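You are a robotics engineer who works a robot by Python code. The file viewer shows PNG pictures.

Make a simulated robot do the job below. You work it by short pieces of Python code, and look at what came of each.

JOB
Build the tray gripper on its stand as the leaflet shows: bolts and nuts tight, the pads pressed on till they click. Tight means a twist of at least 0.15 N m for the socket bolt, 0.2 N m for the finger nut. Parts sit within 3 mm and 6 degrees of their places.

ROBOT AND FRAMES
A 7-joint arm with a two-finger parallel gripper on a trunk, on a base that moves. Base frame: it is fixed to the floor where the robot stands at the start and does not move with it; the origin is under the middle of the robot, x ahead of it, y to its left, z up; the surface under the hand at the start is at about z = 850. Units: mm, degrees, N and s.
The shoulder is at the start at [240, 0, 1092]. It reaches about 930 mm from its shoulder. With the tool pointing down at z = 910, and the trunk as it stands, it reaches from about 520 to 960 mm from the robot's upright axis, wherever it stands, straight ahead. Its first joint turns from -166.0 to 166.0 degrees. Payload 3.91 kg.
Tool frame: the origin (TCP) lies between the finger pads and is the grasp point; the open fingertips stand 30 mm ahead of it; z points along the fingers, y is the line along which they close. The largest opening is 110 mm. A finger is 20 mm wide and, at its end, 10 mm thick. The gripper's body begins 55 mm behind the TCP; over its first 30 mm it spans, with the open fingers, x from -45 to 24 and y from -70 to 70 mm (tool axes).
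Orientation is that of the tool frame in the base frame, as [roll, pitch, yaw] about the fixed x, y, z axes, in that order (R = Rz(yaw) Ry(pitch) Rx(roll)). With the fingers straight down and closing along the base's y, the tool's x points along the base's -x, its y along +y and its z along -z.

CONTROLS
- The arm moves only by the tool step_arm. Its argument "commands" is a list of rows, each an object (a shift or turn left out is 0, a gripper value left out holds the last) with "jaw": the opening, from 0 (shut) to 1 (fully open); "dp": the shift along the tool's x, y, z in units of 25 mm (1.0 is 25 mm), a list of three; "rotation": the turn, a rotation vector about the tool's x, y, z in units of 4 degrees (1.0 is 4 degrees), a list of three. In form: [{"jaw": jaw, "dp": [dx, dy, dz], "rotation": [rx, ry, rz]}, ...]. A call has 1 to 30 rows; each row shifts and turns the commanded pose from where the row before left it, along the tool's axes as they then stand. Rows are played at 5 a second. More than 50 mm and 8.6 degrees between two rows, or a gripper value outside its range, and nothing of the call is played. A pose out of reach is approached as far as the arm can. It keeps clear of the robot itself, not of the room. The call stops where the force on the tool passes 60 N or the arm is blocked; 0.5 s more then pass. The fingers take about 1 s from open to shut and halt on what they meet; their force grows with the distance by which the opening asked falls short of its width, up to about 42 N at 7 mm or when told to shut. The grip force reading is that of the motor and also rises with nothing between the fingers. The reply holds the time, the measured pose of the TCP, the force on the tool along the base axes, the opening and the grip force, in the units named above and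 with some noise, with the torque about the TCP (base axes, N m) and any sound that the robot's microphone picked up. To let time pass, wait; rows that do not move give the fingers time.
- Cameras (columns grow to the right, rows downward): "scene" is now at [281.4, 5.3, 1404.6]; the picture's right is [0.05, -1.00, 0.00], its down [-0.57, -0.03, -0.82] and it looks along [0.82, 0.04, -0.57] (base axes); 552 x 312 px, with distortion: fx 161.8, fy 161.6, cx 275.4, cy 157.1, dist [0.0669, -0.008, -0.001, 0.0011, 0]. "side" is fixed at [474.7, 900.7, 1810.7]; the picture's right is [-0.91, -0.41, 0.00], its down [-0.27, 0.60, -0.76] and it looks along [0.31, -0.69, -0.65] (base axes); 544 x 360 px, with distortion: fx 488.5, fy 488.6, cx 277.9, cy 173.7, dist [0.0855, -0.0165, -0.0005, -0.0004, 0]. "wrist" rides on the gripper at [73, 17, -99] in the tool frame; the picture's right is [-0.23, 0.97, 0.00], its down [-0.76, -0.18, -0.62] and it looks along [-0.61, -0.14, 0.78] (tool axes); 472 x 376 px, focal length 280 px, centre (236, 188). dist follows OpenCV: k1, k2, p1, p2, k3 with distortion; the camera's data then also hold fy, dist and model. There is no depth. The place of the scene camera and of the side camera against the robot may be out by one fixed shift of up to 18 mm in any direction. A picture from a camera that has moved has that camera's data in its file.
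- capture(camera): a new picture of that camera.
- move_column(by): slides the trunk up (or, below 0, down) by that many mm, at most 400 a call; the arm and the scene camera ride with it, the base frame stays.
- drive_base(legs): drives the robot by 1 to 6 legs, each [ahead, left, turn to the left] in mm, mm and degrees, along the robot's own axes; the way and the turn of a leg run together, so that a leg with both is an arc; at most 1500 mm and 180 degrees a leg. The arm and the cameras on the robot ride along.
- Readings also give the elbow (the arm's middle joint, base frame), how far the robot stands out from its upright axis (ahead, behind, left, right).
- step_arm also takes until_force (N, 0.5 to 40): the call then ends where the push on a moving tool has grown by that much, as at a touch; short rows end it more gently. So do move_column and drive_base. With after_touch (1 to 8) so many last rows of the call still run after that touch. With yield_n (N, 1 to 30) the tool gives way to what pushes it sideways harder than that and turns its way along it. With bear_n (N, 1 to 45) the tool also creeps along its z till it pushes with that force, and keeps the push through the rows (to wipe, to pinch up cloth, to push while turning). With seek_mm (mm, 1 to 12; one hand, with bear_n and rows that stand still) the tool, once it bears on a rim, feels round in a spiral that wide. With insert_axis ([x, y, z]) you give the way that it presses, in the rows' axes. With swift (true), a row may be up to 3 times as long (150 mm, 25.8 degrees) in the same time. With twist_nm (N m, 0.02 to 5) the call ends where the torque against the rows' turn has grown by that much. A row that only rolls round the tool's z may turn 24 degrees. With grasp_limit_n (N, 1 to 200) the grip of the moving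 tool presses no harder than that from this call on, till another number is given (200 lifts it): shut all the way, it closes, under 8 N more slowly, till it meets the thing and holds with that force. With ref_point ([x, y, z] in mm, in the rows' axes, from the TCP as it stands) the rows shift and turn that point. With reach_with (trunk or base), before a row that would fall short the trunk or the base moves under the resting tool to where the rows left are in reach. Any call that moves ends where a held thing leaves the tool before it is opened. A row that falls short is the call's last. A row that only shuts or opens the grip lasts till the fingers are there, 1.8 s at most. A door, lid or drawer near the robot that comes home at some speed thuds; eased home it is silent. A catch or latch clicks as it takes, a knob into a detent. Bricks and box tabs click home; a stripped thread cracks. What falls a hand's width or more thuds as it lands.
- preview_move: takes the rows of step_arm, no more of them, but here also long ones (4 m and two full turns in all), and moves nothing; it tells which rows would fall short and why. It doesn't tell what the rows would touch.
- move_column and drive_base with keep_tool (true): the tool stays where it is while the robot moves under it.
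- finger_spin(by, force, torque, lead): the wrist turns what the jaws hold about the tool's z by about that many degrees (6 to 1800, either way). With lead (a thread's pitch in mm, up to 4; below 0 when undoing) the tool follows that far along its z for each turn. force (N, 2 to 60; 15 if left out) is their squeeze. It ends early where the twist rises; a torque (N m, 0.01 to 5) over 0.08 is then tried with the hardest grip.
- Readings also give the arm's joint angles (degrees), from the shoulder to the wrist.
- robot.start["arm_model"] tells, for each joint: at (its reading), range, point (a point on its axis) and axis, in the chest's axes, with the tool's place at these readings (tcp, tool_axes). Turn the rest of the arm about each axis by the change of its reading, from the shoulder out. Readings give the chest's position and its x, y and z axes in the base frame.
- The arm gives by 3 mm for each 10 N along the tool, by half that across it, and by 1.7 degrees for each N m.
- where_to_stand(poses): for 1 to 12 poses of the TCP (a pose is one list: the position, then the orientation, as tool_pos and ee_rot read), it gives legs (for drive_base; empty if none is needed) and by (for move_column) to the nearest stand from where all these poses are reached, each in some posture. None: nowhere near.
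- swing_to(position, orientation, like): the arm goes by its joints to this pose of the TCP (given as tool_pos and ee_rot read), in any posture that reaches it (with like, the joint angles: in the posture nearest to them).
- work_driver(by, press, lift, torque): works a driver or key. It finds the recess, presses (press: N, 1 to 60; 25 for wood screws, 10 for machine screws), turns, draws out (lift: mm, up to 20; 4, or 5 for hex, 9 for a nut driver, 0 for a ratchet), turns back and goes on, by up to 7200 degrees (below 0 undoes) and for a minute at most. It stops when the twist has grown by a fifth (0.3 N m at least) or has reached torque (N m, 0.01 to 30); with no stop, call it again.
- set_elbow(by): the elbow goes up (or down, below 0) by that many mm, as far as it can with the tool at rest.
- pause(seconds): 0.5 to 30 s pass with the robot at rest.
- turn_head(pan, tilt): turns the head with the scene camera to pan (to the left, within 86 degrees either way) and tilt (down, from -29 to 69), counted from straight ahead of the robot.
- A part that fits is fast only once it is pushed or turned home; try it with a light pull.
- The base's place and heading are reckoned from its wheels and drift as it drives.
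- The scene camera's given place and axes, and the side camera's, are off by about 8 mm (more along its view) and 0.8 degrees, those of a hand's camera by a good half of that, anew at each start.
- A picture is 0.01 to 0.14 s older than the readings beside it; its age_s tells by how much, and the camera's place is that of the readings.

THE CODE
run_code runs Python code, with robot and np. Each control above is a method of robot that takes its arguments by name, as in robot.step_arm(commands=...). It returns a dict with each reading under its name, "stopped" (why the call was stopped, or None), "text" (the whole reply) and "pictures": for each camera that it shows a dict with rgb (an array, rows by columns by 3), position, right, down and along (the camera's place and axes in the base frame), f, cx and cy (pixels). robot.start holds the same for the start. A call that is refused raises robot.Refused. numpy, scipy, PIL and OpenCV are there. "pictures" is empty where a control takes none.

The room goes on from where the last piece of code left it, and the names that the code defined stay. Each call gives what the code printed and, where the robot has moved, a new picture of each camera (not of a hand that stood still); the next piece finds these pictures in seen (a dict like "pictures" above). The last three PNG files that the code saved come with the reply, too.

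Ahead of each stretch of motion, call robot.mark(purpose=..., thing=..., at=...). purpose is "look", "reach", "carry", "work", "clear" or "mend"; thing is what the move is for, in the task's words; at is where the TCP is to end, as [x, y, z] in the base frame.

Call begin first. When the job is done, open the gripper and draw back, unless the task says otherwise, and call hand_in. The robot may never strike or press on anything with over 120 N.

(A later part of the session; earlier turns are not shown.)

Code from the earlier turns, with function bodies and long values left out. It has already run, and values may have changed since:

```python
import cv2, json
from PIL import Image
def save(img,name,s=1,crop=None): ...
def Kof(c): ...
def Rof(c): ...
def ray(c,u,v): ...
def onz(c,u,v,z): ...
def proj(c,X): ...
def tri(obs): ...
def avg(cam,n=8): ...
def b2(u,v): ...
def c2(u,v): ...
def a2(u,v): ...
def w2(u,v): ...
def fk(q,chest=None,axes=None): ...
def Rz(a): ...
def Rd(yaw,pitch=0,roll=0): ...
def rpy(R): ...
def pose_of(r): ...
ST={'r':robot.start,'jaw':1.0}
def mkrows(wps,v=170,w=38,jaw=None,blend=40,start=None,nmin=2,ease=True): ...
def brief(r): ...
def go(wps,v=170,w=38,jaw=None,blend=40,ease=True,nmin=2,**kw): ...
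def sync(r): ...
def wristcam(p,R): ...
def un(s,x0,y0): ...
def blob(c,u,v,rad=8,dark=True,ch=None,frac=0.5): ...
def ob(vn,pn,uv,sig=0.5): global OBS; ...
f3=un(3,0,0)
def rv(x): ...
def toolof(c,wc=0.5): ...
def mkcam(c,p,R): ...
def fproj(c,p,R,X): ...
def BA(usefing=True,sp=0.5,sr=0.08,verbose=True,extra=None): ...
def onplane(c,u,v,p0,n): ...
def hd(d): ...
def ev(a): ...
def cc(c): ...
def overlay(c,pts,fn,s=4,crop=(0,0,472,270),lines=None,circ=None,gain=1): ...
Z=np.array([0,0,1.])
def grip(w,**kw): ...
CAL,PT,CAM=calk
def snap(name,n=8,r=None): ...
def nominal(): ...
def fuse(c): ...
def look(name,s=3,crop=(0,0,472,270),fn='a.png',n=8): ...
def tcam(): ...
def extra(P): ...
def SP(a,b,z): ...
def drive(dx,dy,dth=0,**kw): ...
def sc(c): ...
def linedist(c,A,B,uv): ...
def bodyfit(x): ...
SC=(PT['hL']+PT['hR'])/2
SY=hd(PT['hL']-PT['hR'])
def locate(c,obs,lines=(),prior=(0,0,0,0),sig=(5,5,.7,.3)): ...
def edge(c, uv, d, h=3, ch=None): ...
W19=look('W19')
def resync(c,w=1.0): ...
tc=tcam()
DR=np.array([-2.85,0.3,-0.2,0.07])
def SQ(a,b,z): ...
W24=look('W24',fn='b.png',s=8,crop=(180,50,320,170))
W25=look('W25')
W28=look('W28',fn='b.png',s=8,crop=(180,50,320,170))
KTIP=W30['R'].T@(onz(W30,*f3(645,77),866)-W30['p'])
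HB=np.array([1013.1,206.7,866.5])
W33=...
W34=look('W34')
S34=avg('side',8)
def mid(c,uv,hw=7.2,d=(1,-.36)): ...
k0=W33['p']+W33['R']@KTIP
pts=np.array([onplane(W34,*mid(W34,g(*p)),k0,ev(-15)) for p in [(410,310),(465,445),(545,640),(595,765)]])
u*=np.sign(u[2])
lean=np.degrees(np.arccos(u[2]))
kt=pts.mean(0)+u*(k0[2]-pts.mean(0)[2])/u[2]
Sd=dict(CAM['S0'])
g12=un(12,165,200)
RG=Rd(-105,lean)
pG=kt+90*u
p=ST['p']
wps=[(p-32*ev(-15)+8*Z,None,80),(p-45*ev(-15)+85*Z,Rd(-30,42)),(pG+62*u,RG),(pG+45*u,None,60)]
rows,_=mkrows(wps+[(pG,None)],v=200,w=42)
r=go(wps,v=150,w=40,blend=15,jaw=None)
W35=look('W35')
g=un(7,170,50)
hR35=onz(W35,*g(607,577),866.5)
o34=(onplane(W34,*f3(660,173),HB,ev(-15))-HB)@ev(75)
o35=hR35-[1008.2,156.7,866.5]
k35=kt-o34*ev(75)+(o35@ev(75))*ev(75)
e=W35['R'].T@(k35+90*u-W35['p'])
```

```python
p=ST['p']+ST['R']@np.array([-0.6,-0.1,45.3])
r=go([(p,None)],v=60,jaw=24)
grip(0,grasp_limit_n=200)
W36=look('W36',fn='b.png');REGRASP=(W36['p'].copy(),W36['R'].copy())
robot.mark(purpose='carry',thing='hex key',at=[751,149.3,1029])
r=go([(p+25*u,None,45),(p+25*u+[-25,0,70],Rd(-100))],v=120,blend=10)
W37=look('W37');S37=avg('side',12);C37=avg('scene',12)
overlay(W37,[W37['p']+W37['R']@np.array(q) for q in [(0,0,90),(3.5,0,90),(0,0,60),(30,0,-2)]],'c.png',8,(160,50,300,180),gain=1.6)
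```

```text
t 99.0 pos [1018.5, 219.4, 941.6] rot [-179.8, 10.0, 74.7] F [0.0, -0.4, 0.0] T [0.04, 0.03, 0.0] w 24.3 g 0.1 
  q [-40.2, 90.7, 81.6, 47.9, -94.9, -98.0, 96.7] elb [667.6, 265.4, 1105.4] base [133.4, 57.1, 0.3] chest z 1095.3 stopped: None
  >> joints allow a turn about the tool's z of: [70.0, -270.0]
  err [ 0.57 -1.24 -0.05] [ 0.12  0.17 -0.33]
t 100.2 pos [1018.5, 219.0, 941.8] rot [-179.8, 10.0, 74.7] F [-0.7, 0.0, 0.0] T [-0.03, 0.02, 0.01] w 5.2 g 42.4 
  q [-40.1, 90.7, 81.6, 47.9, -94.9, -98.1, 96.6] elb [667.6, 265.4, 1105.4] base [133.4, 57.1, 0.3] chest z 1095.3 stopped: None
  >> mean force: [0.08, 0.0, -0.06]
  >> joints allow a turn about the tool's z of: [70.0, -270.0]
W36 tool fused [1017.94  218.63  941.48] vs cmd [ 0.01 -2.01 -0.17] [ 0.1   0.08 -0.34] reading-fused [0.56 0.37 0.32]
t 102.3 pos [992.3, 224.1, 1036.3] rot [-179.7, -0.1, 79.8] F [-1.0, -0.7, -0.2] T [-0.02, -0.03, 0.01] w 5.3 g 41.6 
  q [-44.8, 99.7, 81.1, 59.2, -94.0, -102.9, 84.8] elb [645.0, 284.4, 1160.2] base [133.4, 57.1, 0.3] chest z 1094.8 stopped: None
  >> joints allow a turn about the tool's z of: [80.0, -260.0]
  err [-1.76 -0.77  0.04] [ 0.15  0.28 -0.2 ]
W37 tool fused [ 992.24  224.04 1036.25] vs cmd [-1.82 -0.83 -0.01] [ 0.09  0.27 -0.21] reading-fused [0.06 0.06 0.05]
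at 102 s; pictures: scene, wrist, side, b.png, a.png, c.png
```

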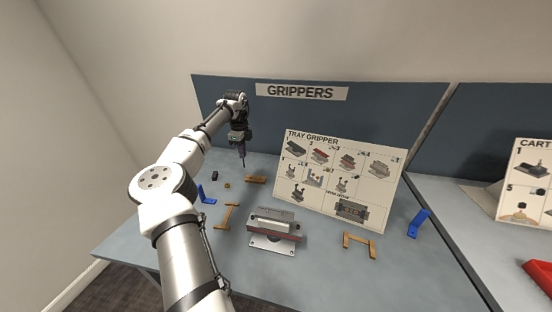

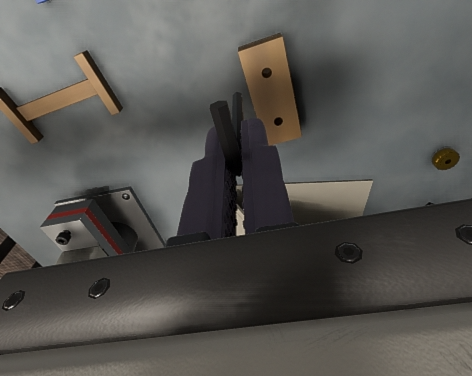

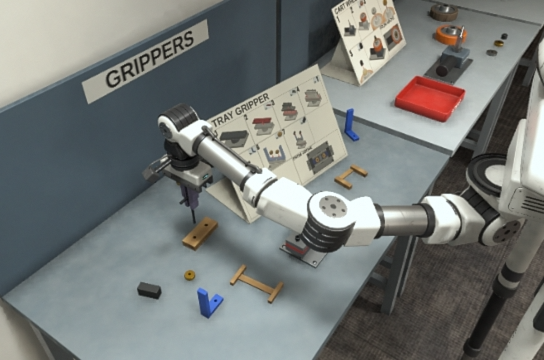

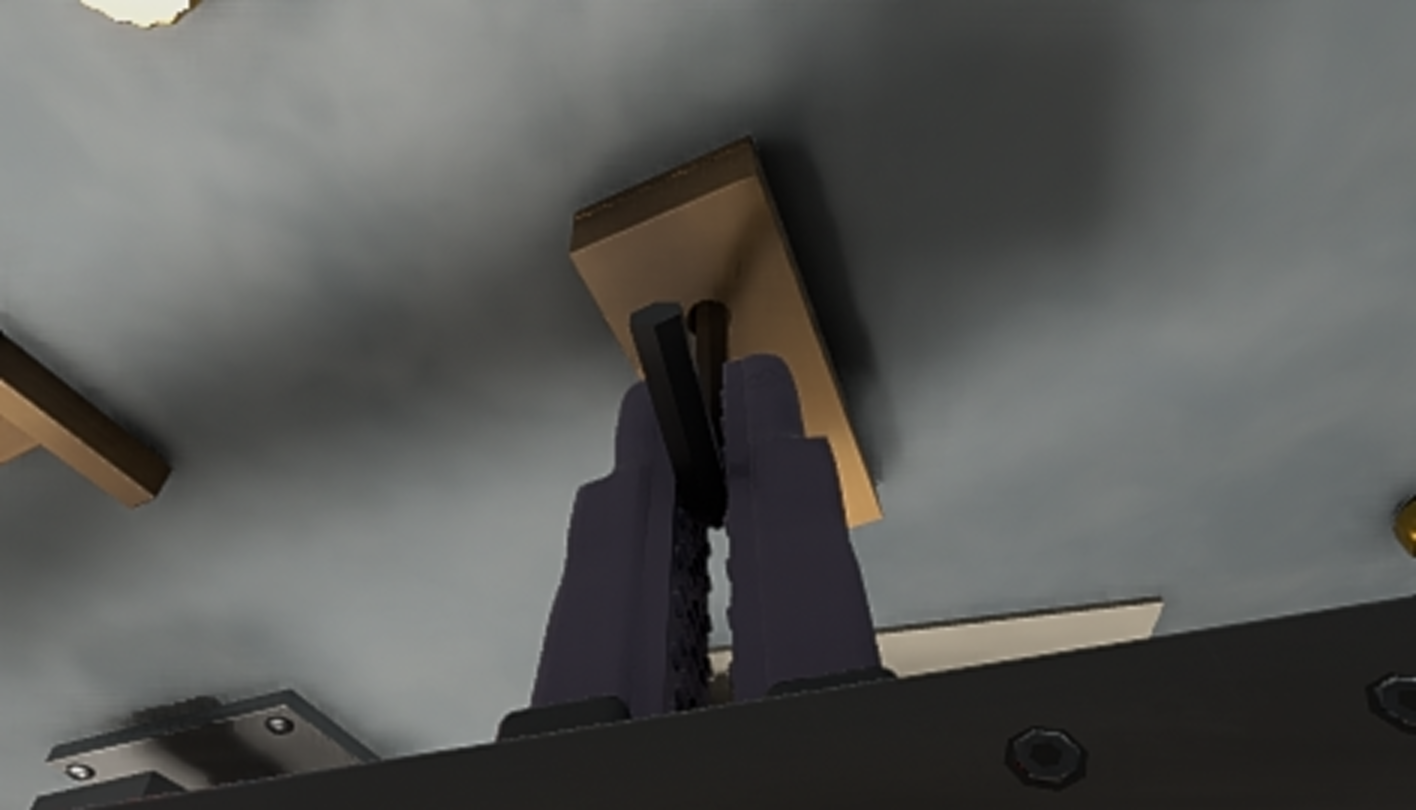

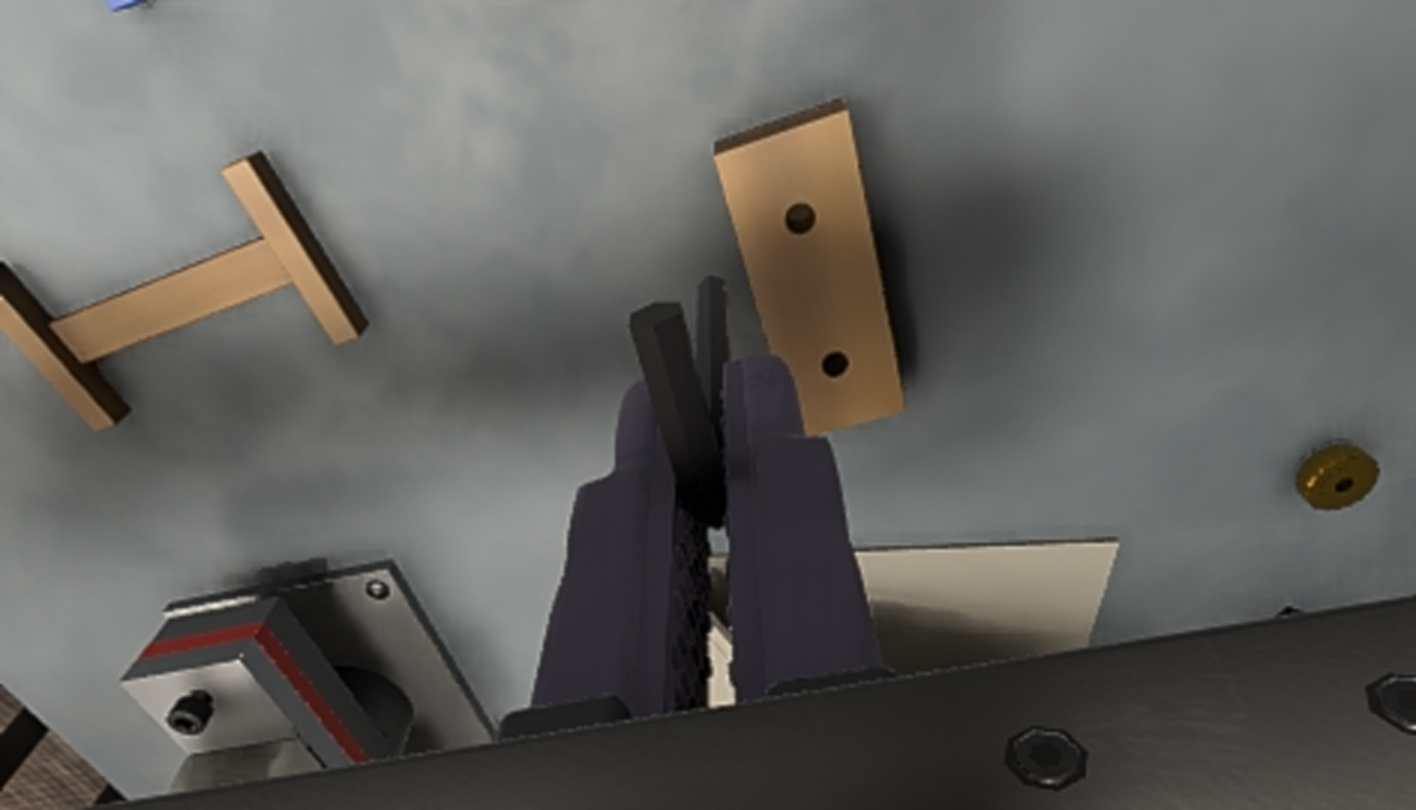

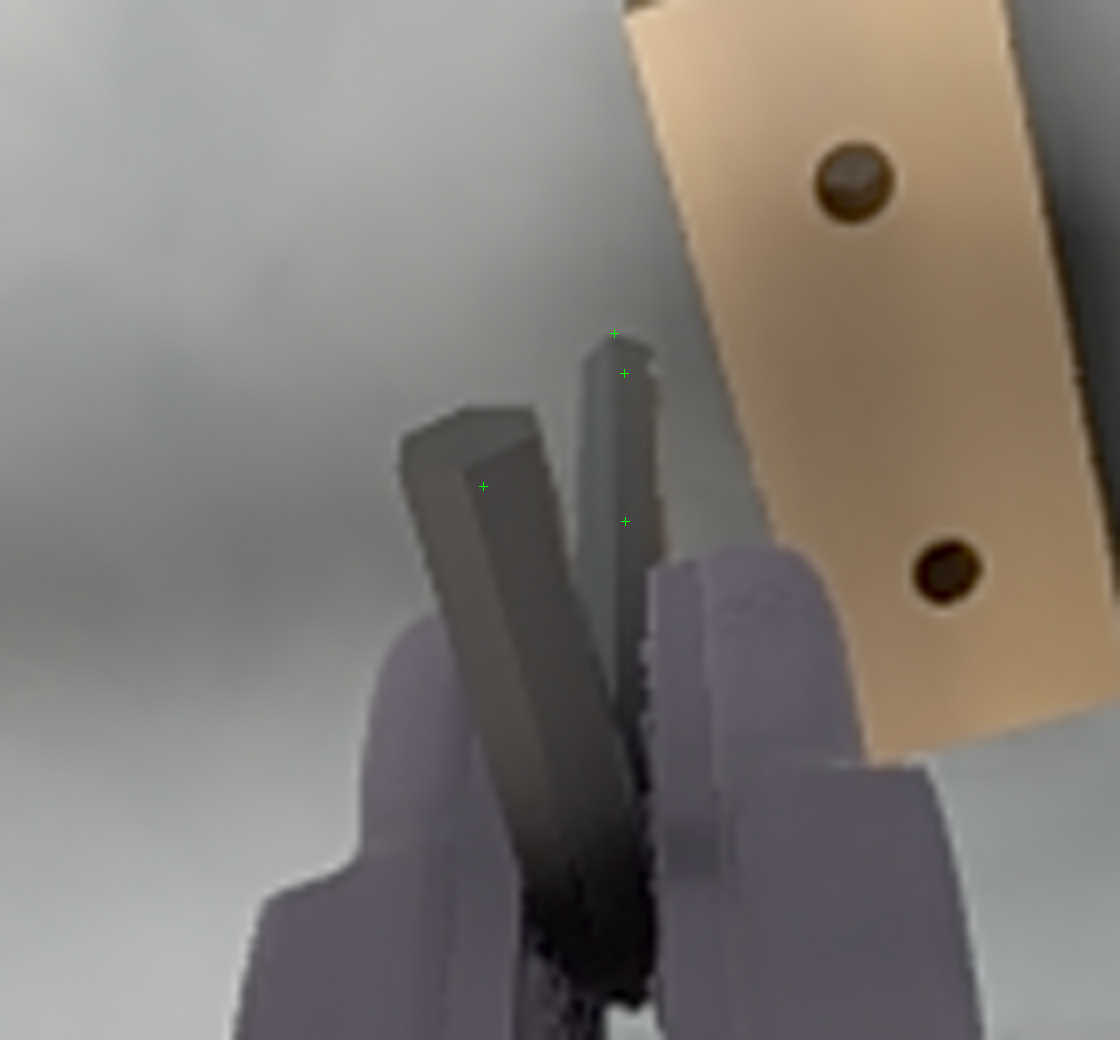

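```python
resync(W37,.8)
B2=np.array([751.1,149.2,932.7]);B1=np.array([724.55,-0.2,932.6])
r=go([(B2+[10,8,120],Rd(-100)),(B2+[0,0,96],None,50)],v=170,blend=14)
W38=look('W38')
overlay(W38,[W38['p']+W38['R']@np.array(q) for q in [(0,0,W38['p'][2]-932.7)]],'c.png',16,(205,60,270,125),gain=1.6,circ=[(B2,6.5)])
```

```text
t 104.9 pos [753.4, 147.4, 1027.9] rot [180.0, 0.2, 79.8] F [1.3, -0.1, -1.0] T [0.01, -0.03, -0.01] w 5.3 g 41.6 
  q [-75.5, 101.1, 73.9, 121.0, -108.1, -97.5, 52.1] elb [489.7, 391.4, 1175.1] base [133.4, 57.1, 0.3] chest z 1094.9 stopped: None
  >> joints allow a turn about the tool's z of: [120.0, -100.0]
  err [ 2.3 -1.8 -0.8] [-0.2   0.04 -0.2 ]
W38 tool fused [ 753.    146.69 1027.66] vs cmd [ 1.9  -2.51 -1.04] [-0.22  0.03 -0.21] reading-fused [0.4  0.71 0.24]
at 105 s; pictures: scene, wrist, side, a.png, c.png
```

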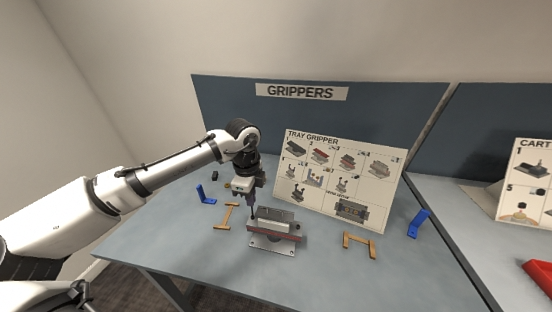

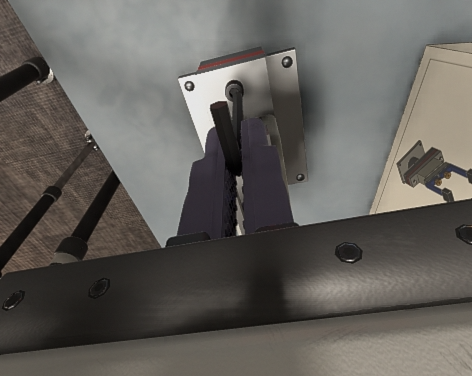

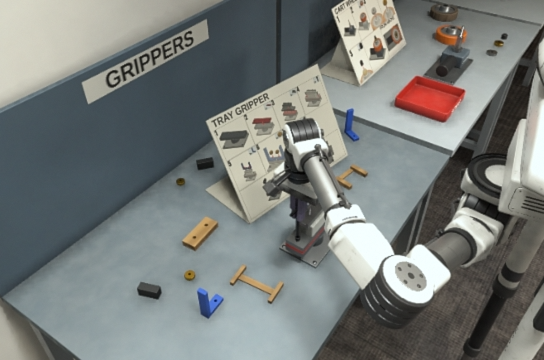

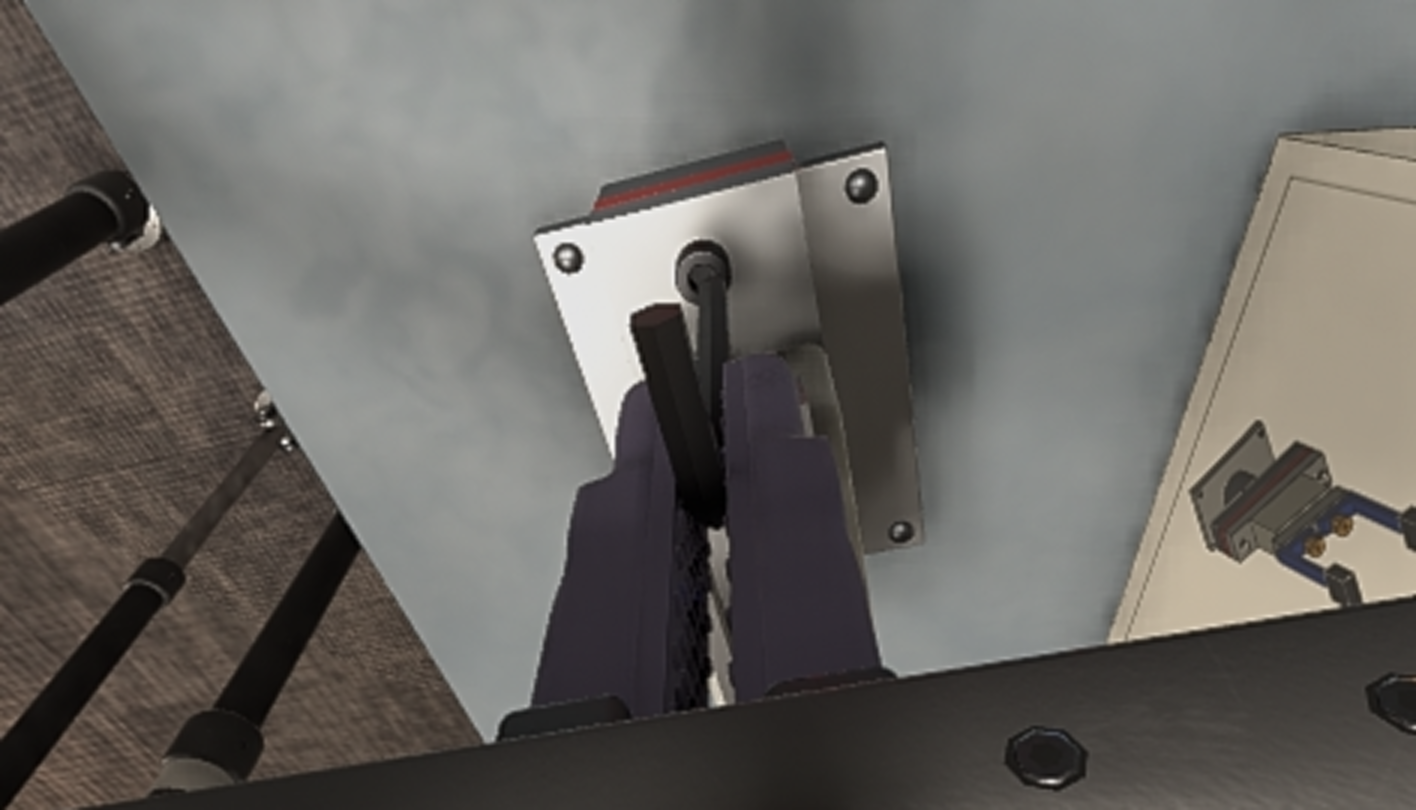

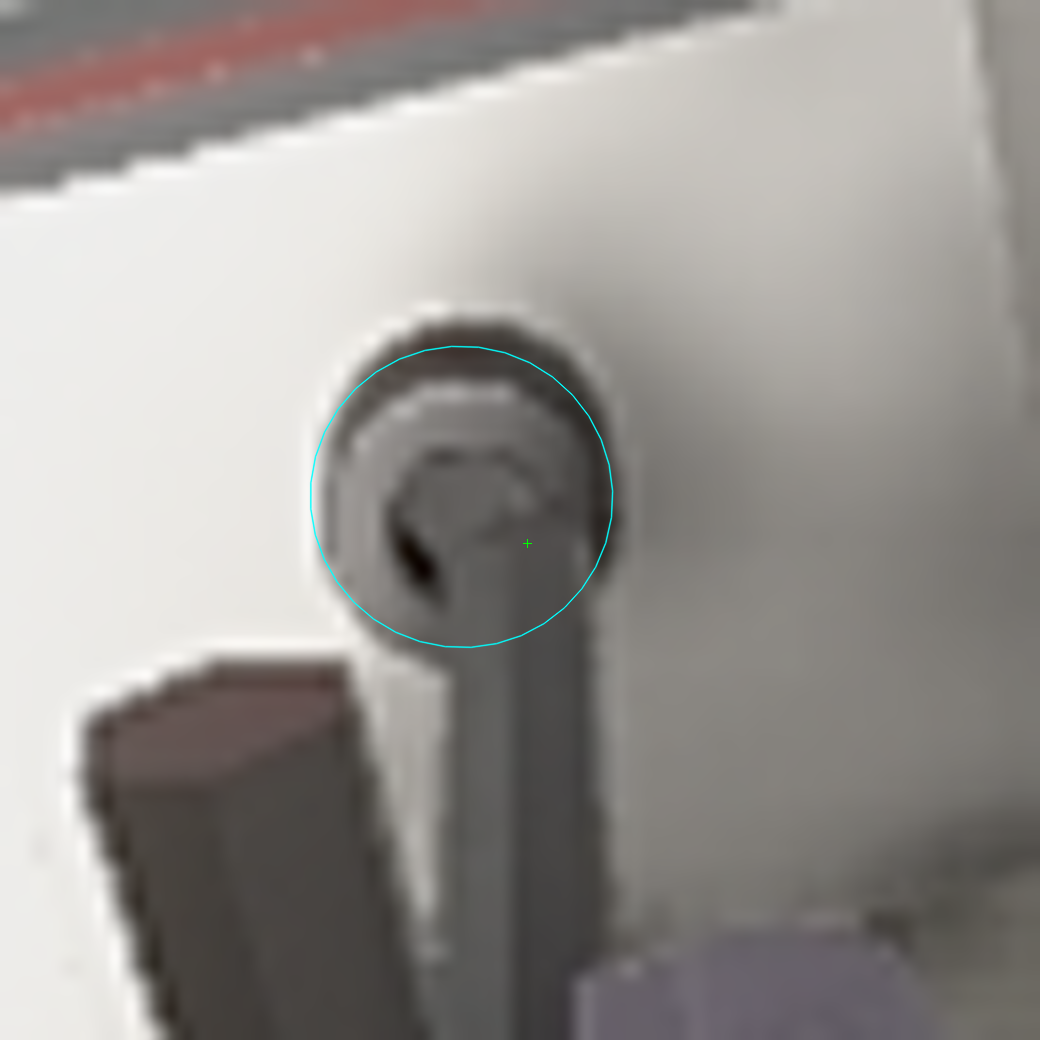

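```python
g=un(16,205,60)
e=W38['R'].T@(onz(W38,*g(468,524),932.7)-W38['p']);print(e)
r=go([(ST['p']+ST['R']@np.r_[e[:2],0],None)],v=15)
W39=look('W39');overlay(W39,[W39['p']+W39['R']@np.array(q) for q in [(0,0,W39['p'][2]-932.7)]],'b.png',16,(205,60,270,125),gain=1.6)
robot.mark(purpose='work',thing='socket bolt',at=[751.1,149.2,1012])
r=robot.work_driver(by=3600,press=10,lift=5,torque=0.35);sync(r)
W40=look('W40');overlay(W40,None,'c.png',12,(195,50,285,140),gain=1.6)
```

```text
[ 1.41 -2.29 94.96]
t 105.7 pos [751.8, 151.7, 1028.8] rot [179.9, 0.3, 79.8] F [-0.6, -0.5, -0.6] T [-0.02, 0.0, -0.03] w 5.3 g 43.1 
  q [-76.1, 101.0, 73.6, 121.2, -108.2, -97.8, 52.4] elb [487.9, 391.4, 1171.6] base [133.4, 57.1, 0.3] chest z 1094.9 stopped: None
  >> joints allow a turn about the tool's z of: [120.0, -90.0]
  err [2.71 0.72 0.1 ] [-0.31 -0.05 -0.2 ]
W39 tool fused [ 751.67  150.67 1028.82] vs cmd [ 2.57 -0.31  0.12] [-0.28 -0.07 -0.24] reading-fused [ 0.13  1.03 -0.02]
t 168.6 pos [749.5, 150.7, 1020.7] rot [179.0, 1.4, -159.1] F [0.3, 0.3, -0.1] T [-0.01, -0.01, -0.01] w 5.3 g 42.4 
  q [-75.4, 98.2, 73.0, 122.8, -104.6, -100.0, -70.4] elb [488.9, 394.8, 1154.7] base [133.4, 57.1, 0.3] chest z 1094.8 stopped: the bit has found no recess
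  >> mean force: [-0.11, 0.07, 3.63]
  >> turned: 0.0
  >> stopped: the bit has found no recess
W40 tool fused [ 750.26  151.06 1020.52] vs cmd [ 0.76  0.36 -0.18] [ 0.01  0.01 -0.08] reading-fused [-0.76 -0.36  0.18]
at 169 s; pictures: scene, wrist, side, b.png, a.png, c.png
```

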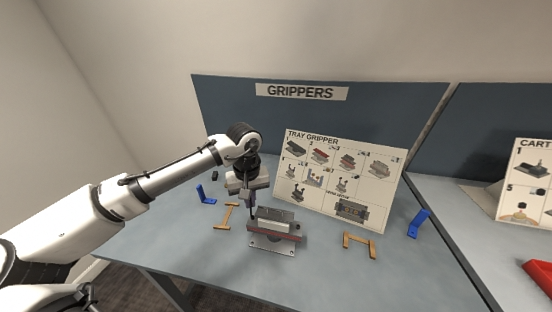

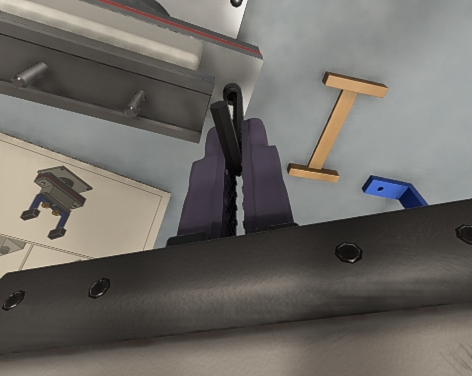

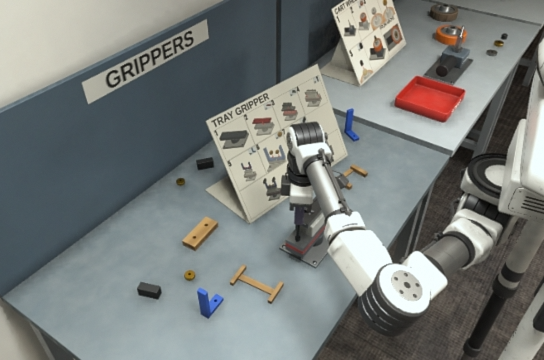

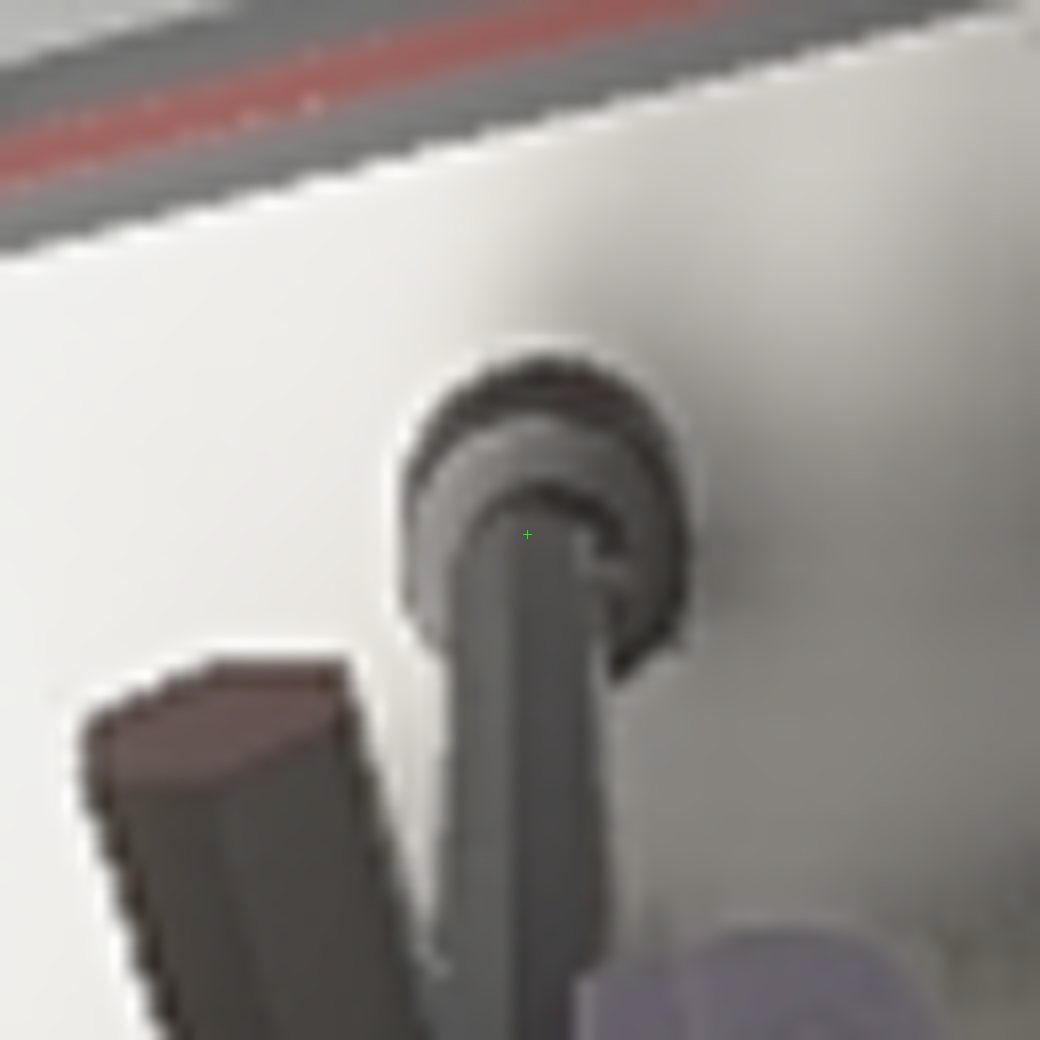

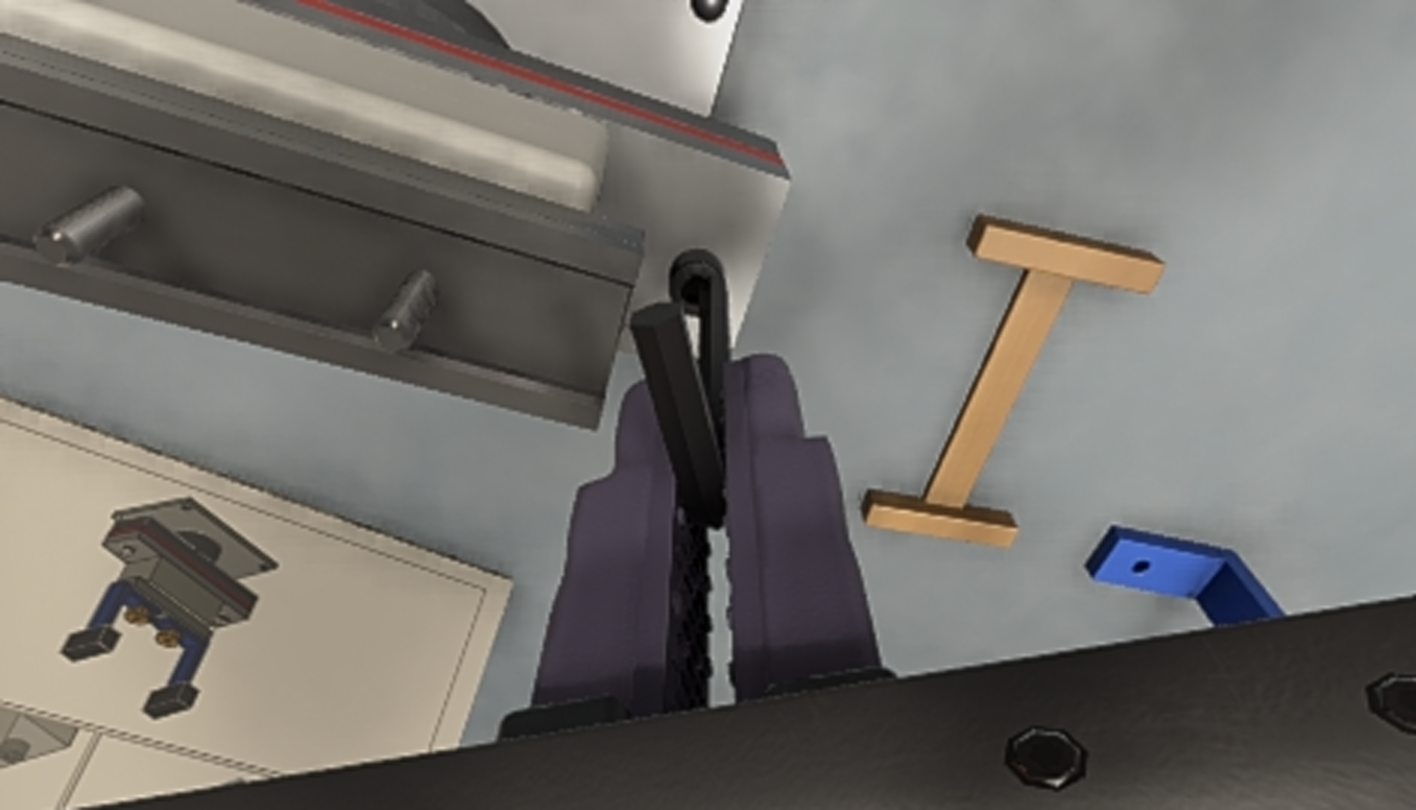

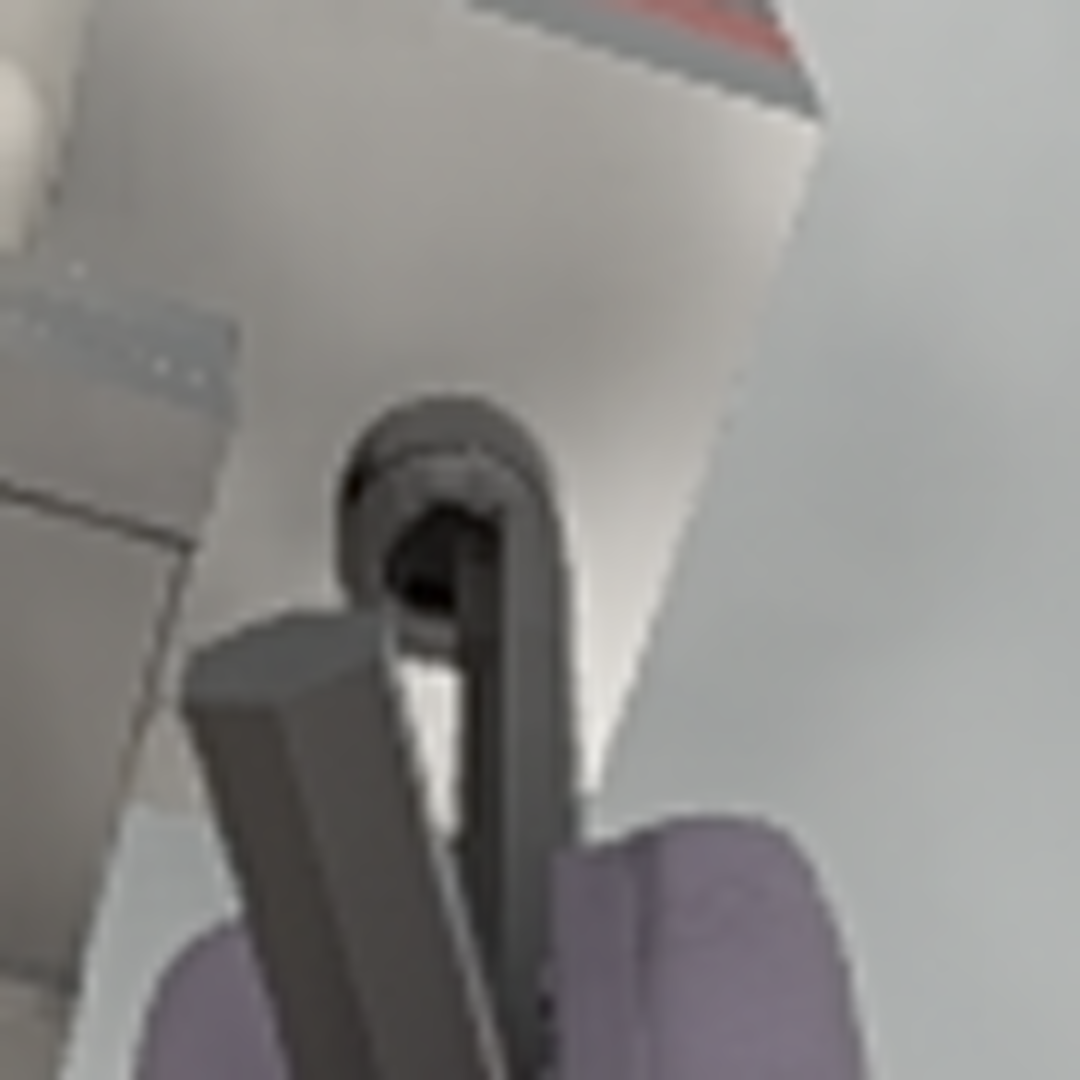

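```python
g=un(12,195,50)
x=locate(W40,[('leafBL',f3(513,579)),('leafIn',f3(486,589))],prior=DR,sig=(1.,1.,.5,.1))
for z in (932.7,931,929,927): 
    h=onz(W40,*g(450,552),z);print(z,h,Rz(-SY)@(h-SC-x[:3]),W40['R'].T@(h-W40['p']))
print('corner',Rz(-SY)@(onz(W40,*g(828,122),917.8)-SC-x[:3]))
for p in [(50,246),(390,337)]: print('stud',Rz(-SY)@(onz(W40,*f3(*p),989.5)-SC-x[:3]))
def rect(c,ctr,half=10,s=30,gain=1.6,img=None):
    n=int(2*half*s);gx,gy=np.meshgrid(np.linspace(-half,half,n),np.linspace(half,-half,n))
    X=np.c_[gx.ravel()+ctr[0],gy.ravel()+ctr[1],np.full(gx.size,ctr[2])]
    uv=fproj(c,c['position'],Rof(c),X).astype(np.float32)
    im=cv2.remap((c['rgbf'] if img is None else img).astype(np.float32),uv[:,0].reshape(n,n),uv[:,1].reshape(n,n),cv2.INTER_CUBIC)
    return (255*np.clip(im/150,0,1)**(1/gain)).astype(np.uint8)
Wn=avg('wrist',30)
g8=un(8,180,50);g16=un(16,205,60)
ims=[rect(W28,onz(W28,*g8(500,553),932.7),s=20),rect(W38,onz(W38,*g16(468,524),932.7),s=20),rect(W40,onz(W40,*g(450,552),930),s=20,img=Wn['rgbf']),rect(W24,onz(W24,*g8(504,632),932.7),s=20),rect(W19,onz(W19,*f3(427,315.5),885.8),s=20),rect(W25,onz(W25,*f3(705,388),885.8),s=20)]
Image.fromarray(np.vstack([np.hstack(ims[:3]),np.hstack(ims[3:])])).save('a.png')
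```

```text
drift [-2.9   0.4  -0.22  0.08] res [ 0.17  0.41 -0.19 -0.39]
932.7 [750.96 149.47 932.7 ] [75.81  0.31 33.07] [ 2.05 -3.29 87.76]
931 [751.62 149.58 931.  ] [76.03 -0.32 31.37] [ 1.43 -3.46 89.47]
929 [752.4 149.7 929. ] [76.29 -1.07 29.37] [ 0.71 -3.65 91.48]
927 [753.17 149.82 927.  ] [76.54 -1.81 27.37] [-0.01 -3.85 93.5 ]
corner [90.57 24.41 18.17]
stud [-24.01  -0.83  89.87]
stud [24.29 -0.7  89.87]
at 169 s; pictures: a.png
```

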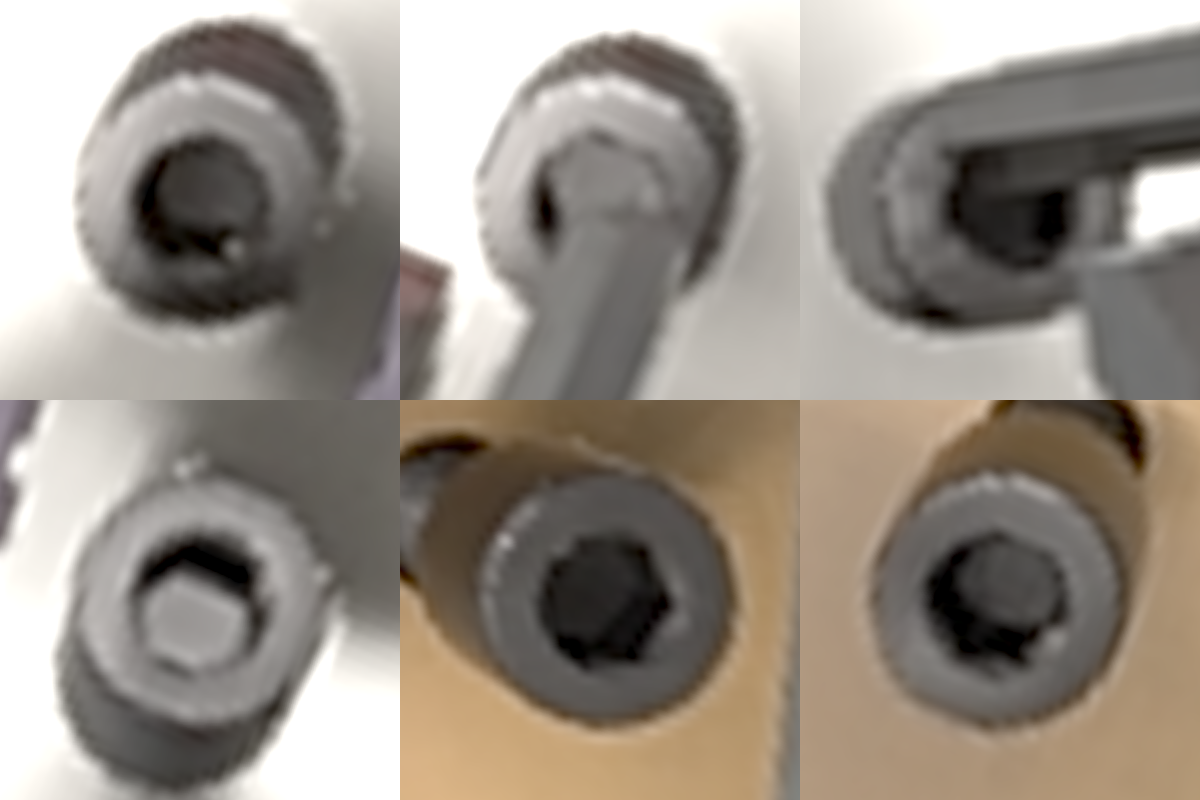

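```python
TIP=np.array([0,0,90.])
robot.mark(purpose='mend',thing='socket bolt',at=[751.6,149.6,1023])
resync(W40)
r=go([(np.array([751.7,149.6,1023.5]),Rd(21))],v=12,w=5)
def look2(name,zh,fn='c.png'):
    c=look(name,n=16)
    overlay(c,[c['p']+c['R']@np.array([0,0,c['p'][2]-zh])],fn,18,(210,65,265,120),gain=1.8,circ=[(c['p']+c['R']@np.array([0,0,c['p'][2]-zh]),6.5)]);return c
W41=look2('W41',930.7)
```

```text
t 169.8 pos [751.9, 148.7, 1024.3] rot [-179.9, 0.2, -159.2] F [-0.1, 0.0, -0.1] T [-0.01, 0.0, 0.01] w 5.3 g 41.9 
  q [-76.2, 101.5, 74.4, 121.7, -107.9, -96.7, -68.9] elb [489.1, 392.4, 1173.6] base [133.4, 57.1, 0.3] chest z 1094.8 stopped: None
  >> joints allow a turn about the tool's z of: [240.0, -100.0]
  err [ 0.2 -0.9  0.8] [-0.02 -0.22 -0.2 ]
W41 tool fused [ 751.97  149.46 1024.11] vs cmd [ 0.27 -0.14  0.61] [ 0.   -0.23 -0.21] reading-fused [-0.07 -0.76  0.19]
at 170 s; pictures: scene, wrist, side, a.png, c.png
```

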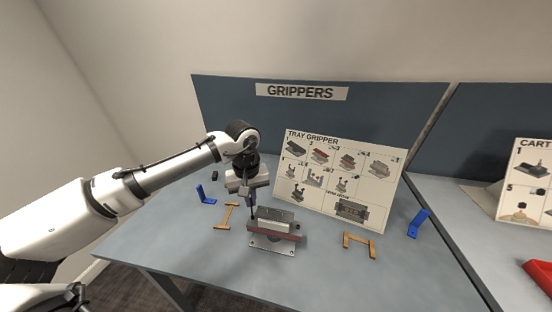

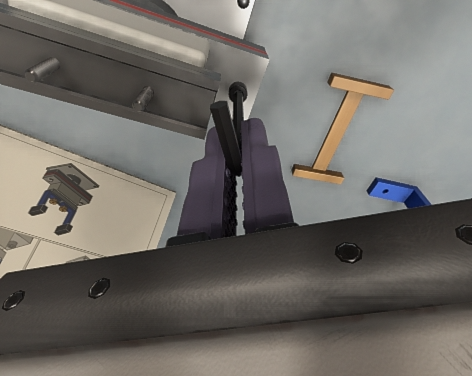

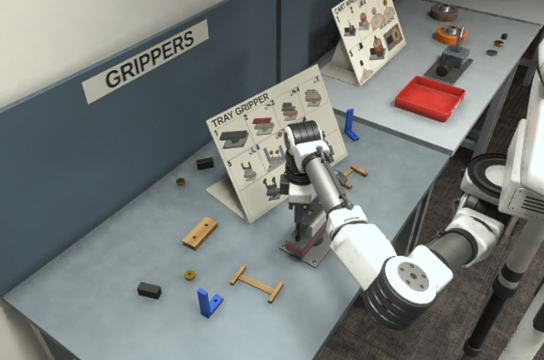

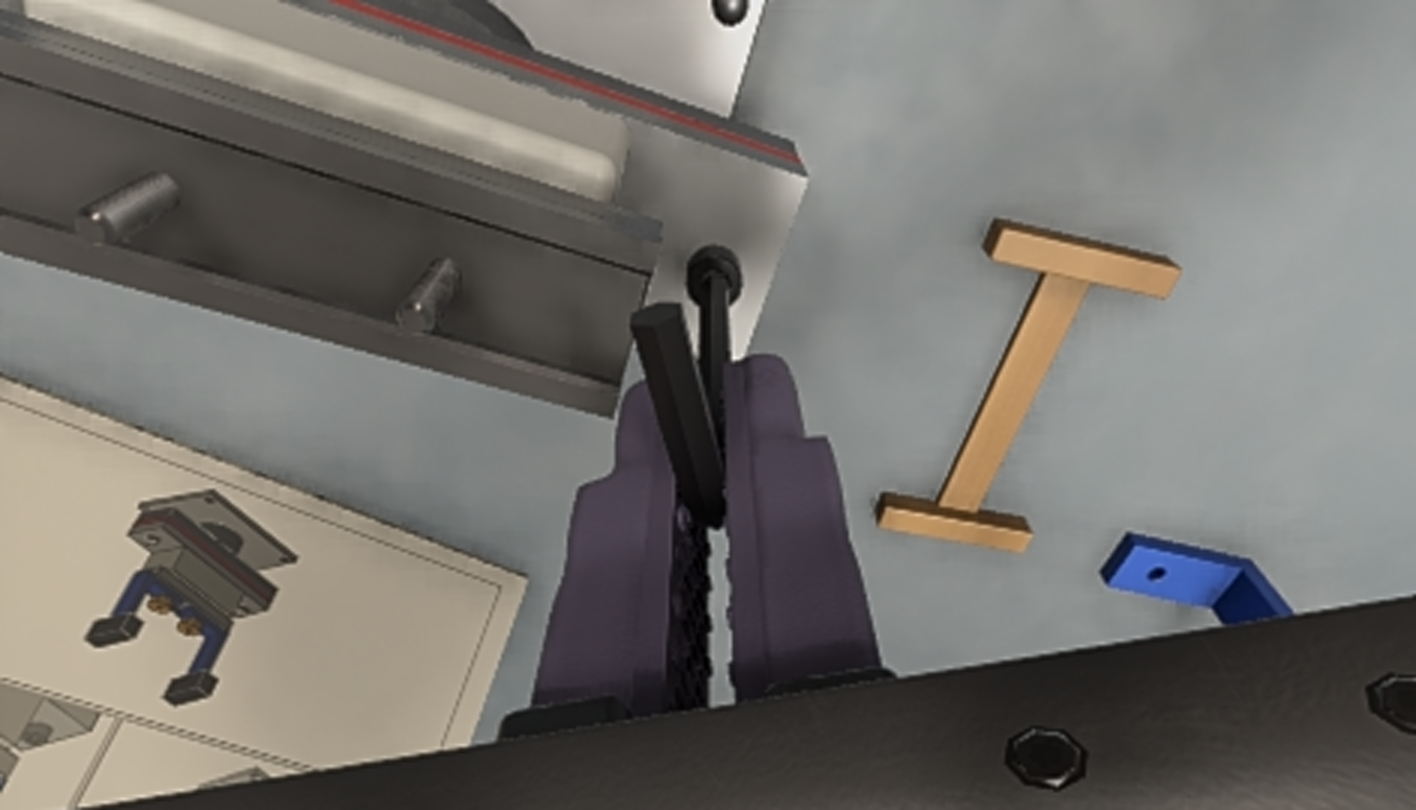

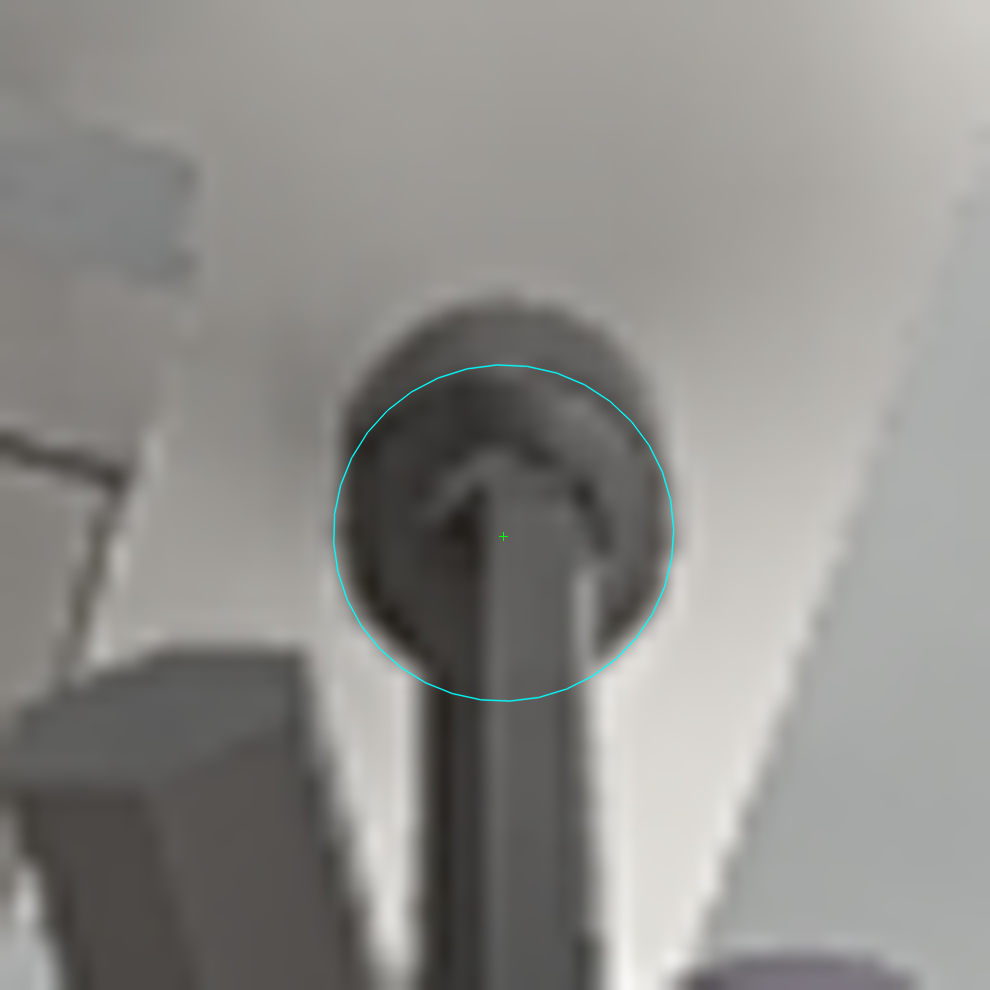

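```python
robot.mark(purpose='work',thing='socket bolt',at=[751.6,149.6,1012])
r=go([(ST['p']-[0,0,10],None)],v=10,until_force=5)
W42=look2('W42',930.7)
```

```text
t 171.3 pos [750.9, 149.8, 1020.0] rot [-179.9, 0.3, -159.2] F [-0.8, 0.0, 1.2] T [0.03, 0.0, -0.02] w 5.3 g 42.2 
  q [-76.3, 101.1, 74.7, 121.9, -107.4, -96.6, -68.8] elb [487.8, 391.6, 1171.9] base [133.4, 57.1, 0.3] chest z 1094.7 stopped: stopped in row 5: the force on the tool changed by as much as was asked; the commanded pose now lies on the row's line, as far along as the tool got
  >> joints allow a turn about the tool's z of: [240.0, -100.0]
  >> stopped in row 5: the force on the tool changed by as much as was asked; the commanded pose now lies on the row's line, as far along as the tool got
  err [-0.8  0.2  6.5] [ 0.01 -0.32 -0.2 ]
W42 tool fused [ 751.29  150.32 1020.2 ] vs cmd [0.39 0.52 0.2 ] [-0.02 -0.03 -0.03] reading-fused [-0.39 -0.52 -0.2 ]
at 171 s; pictures: scene, wrist, side, a.png, c.png
```

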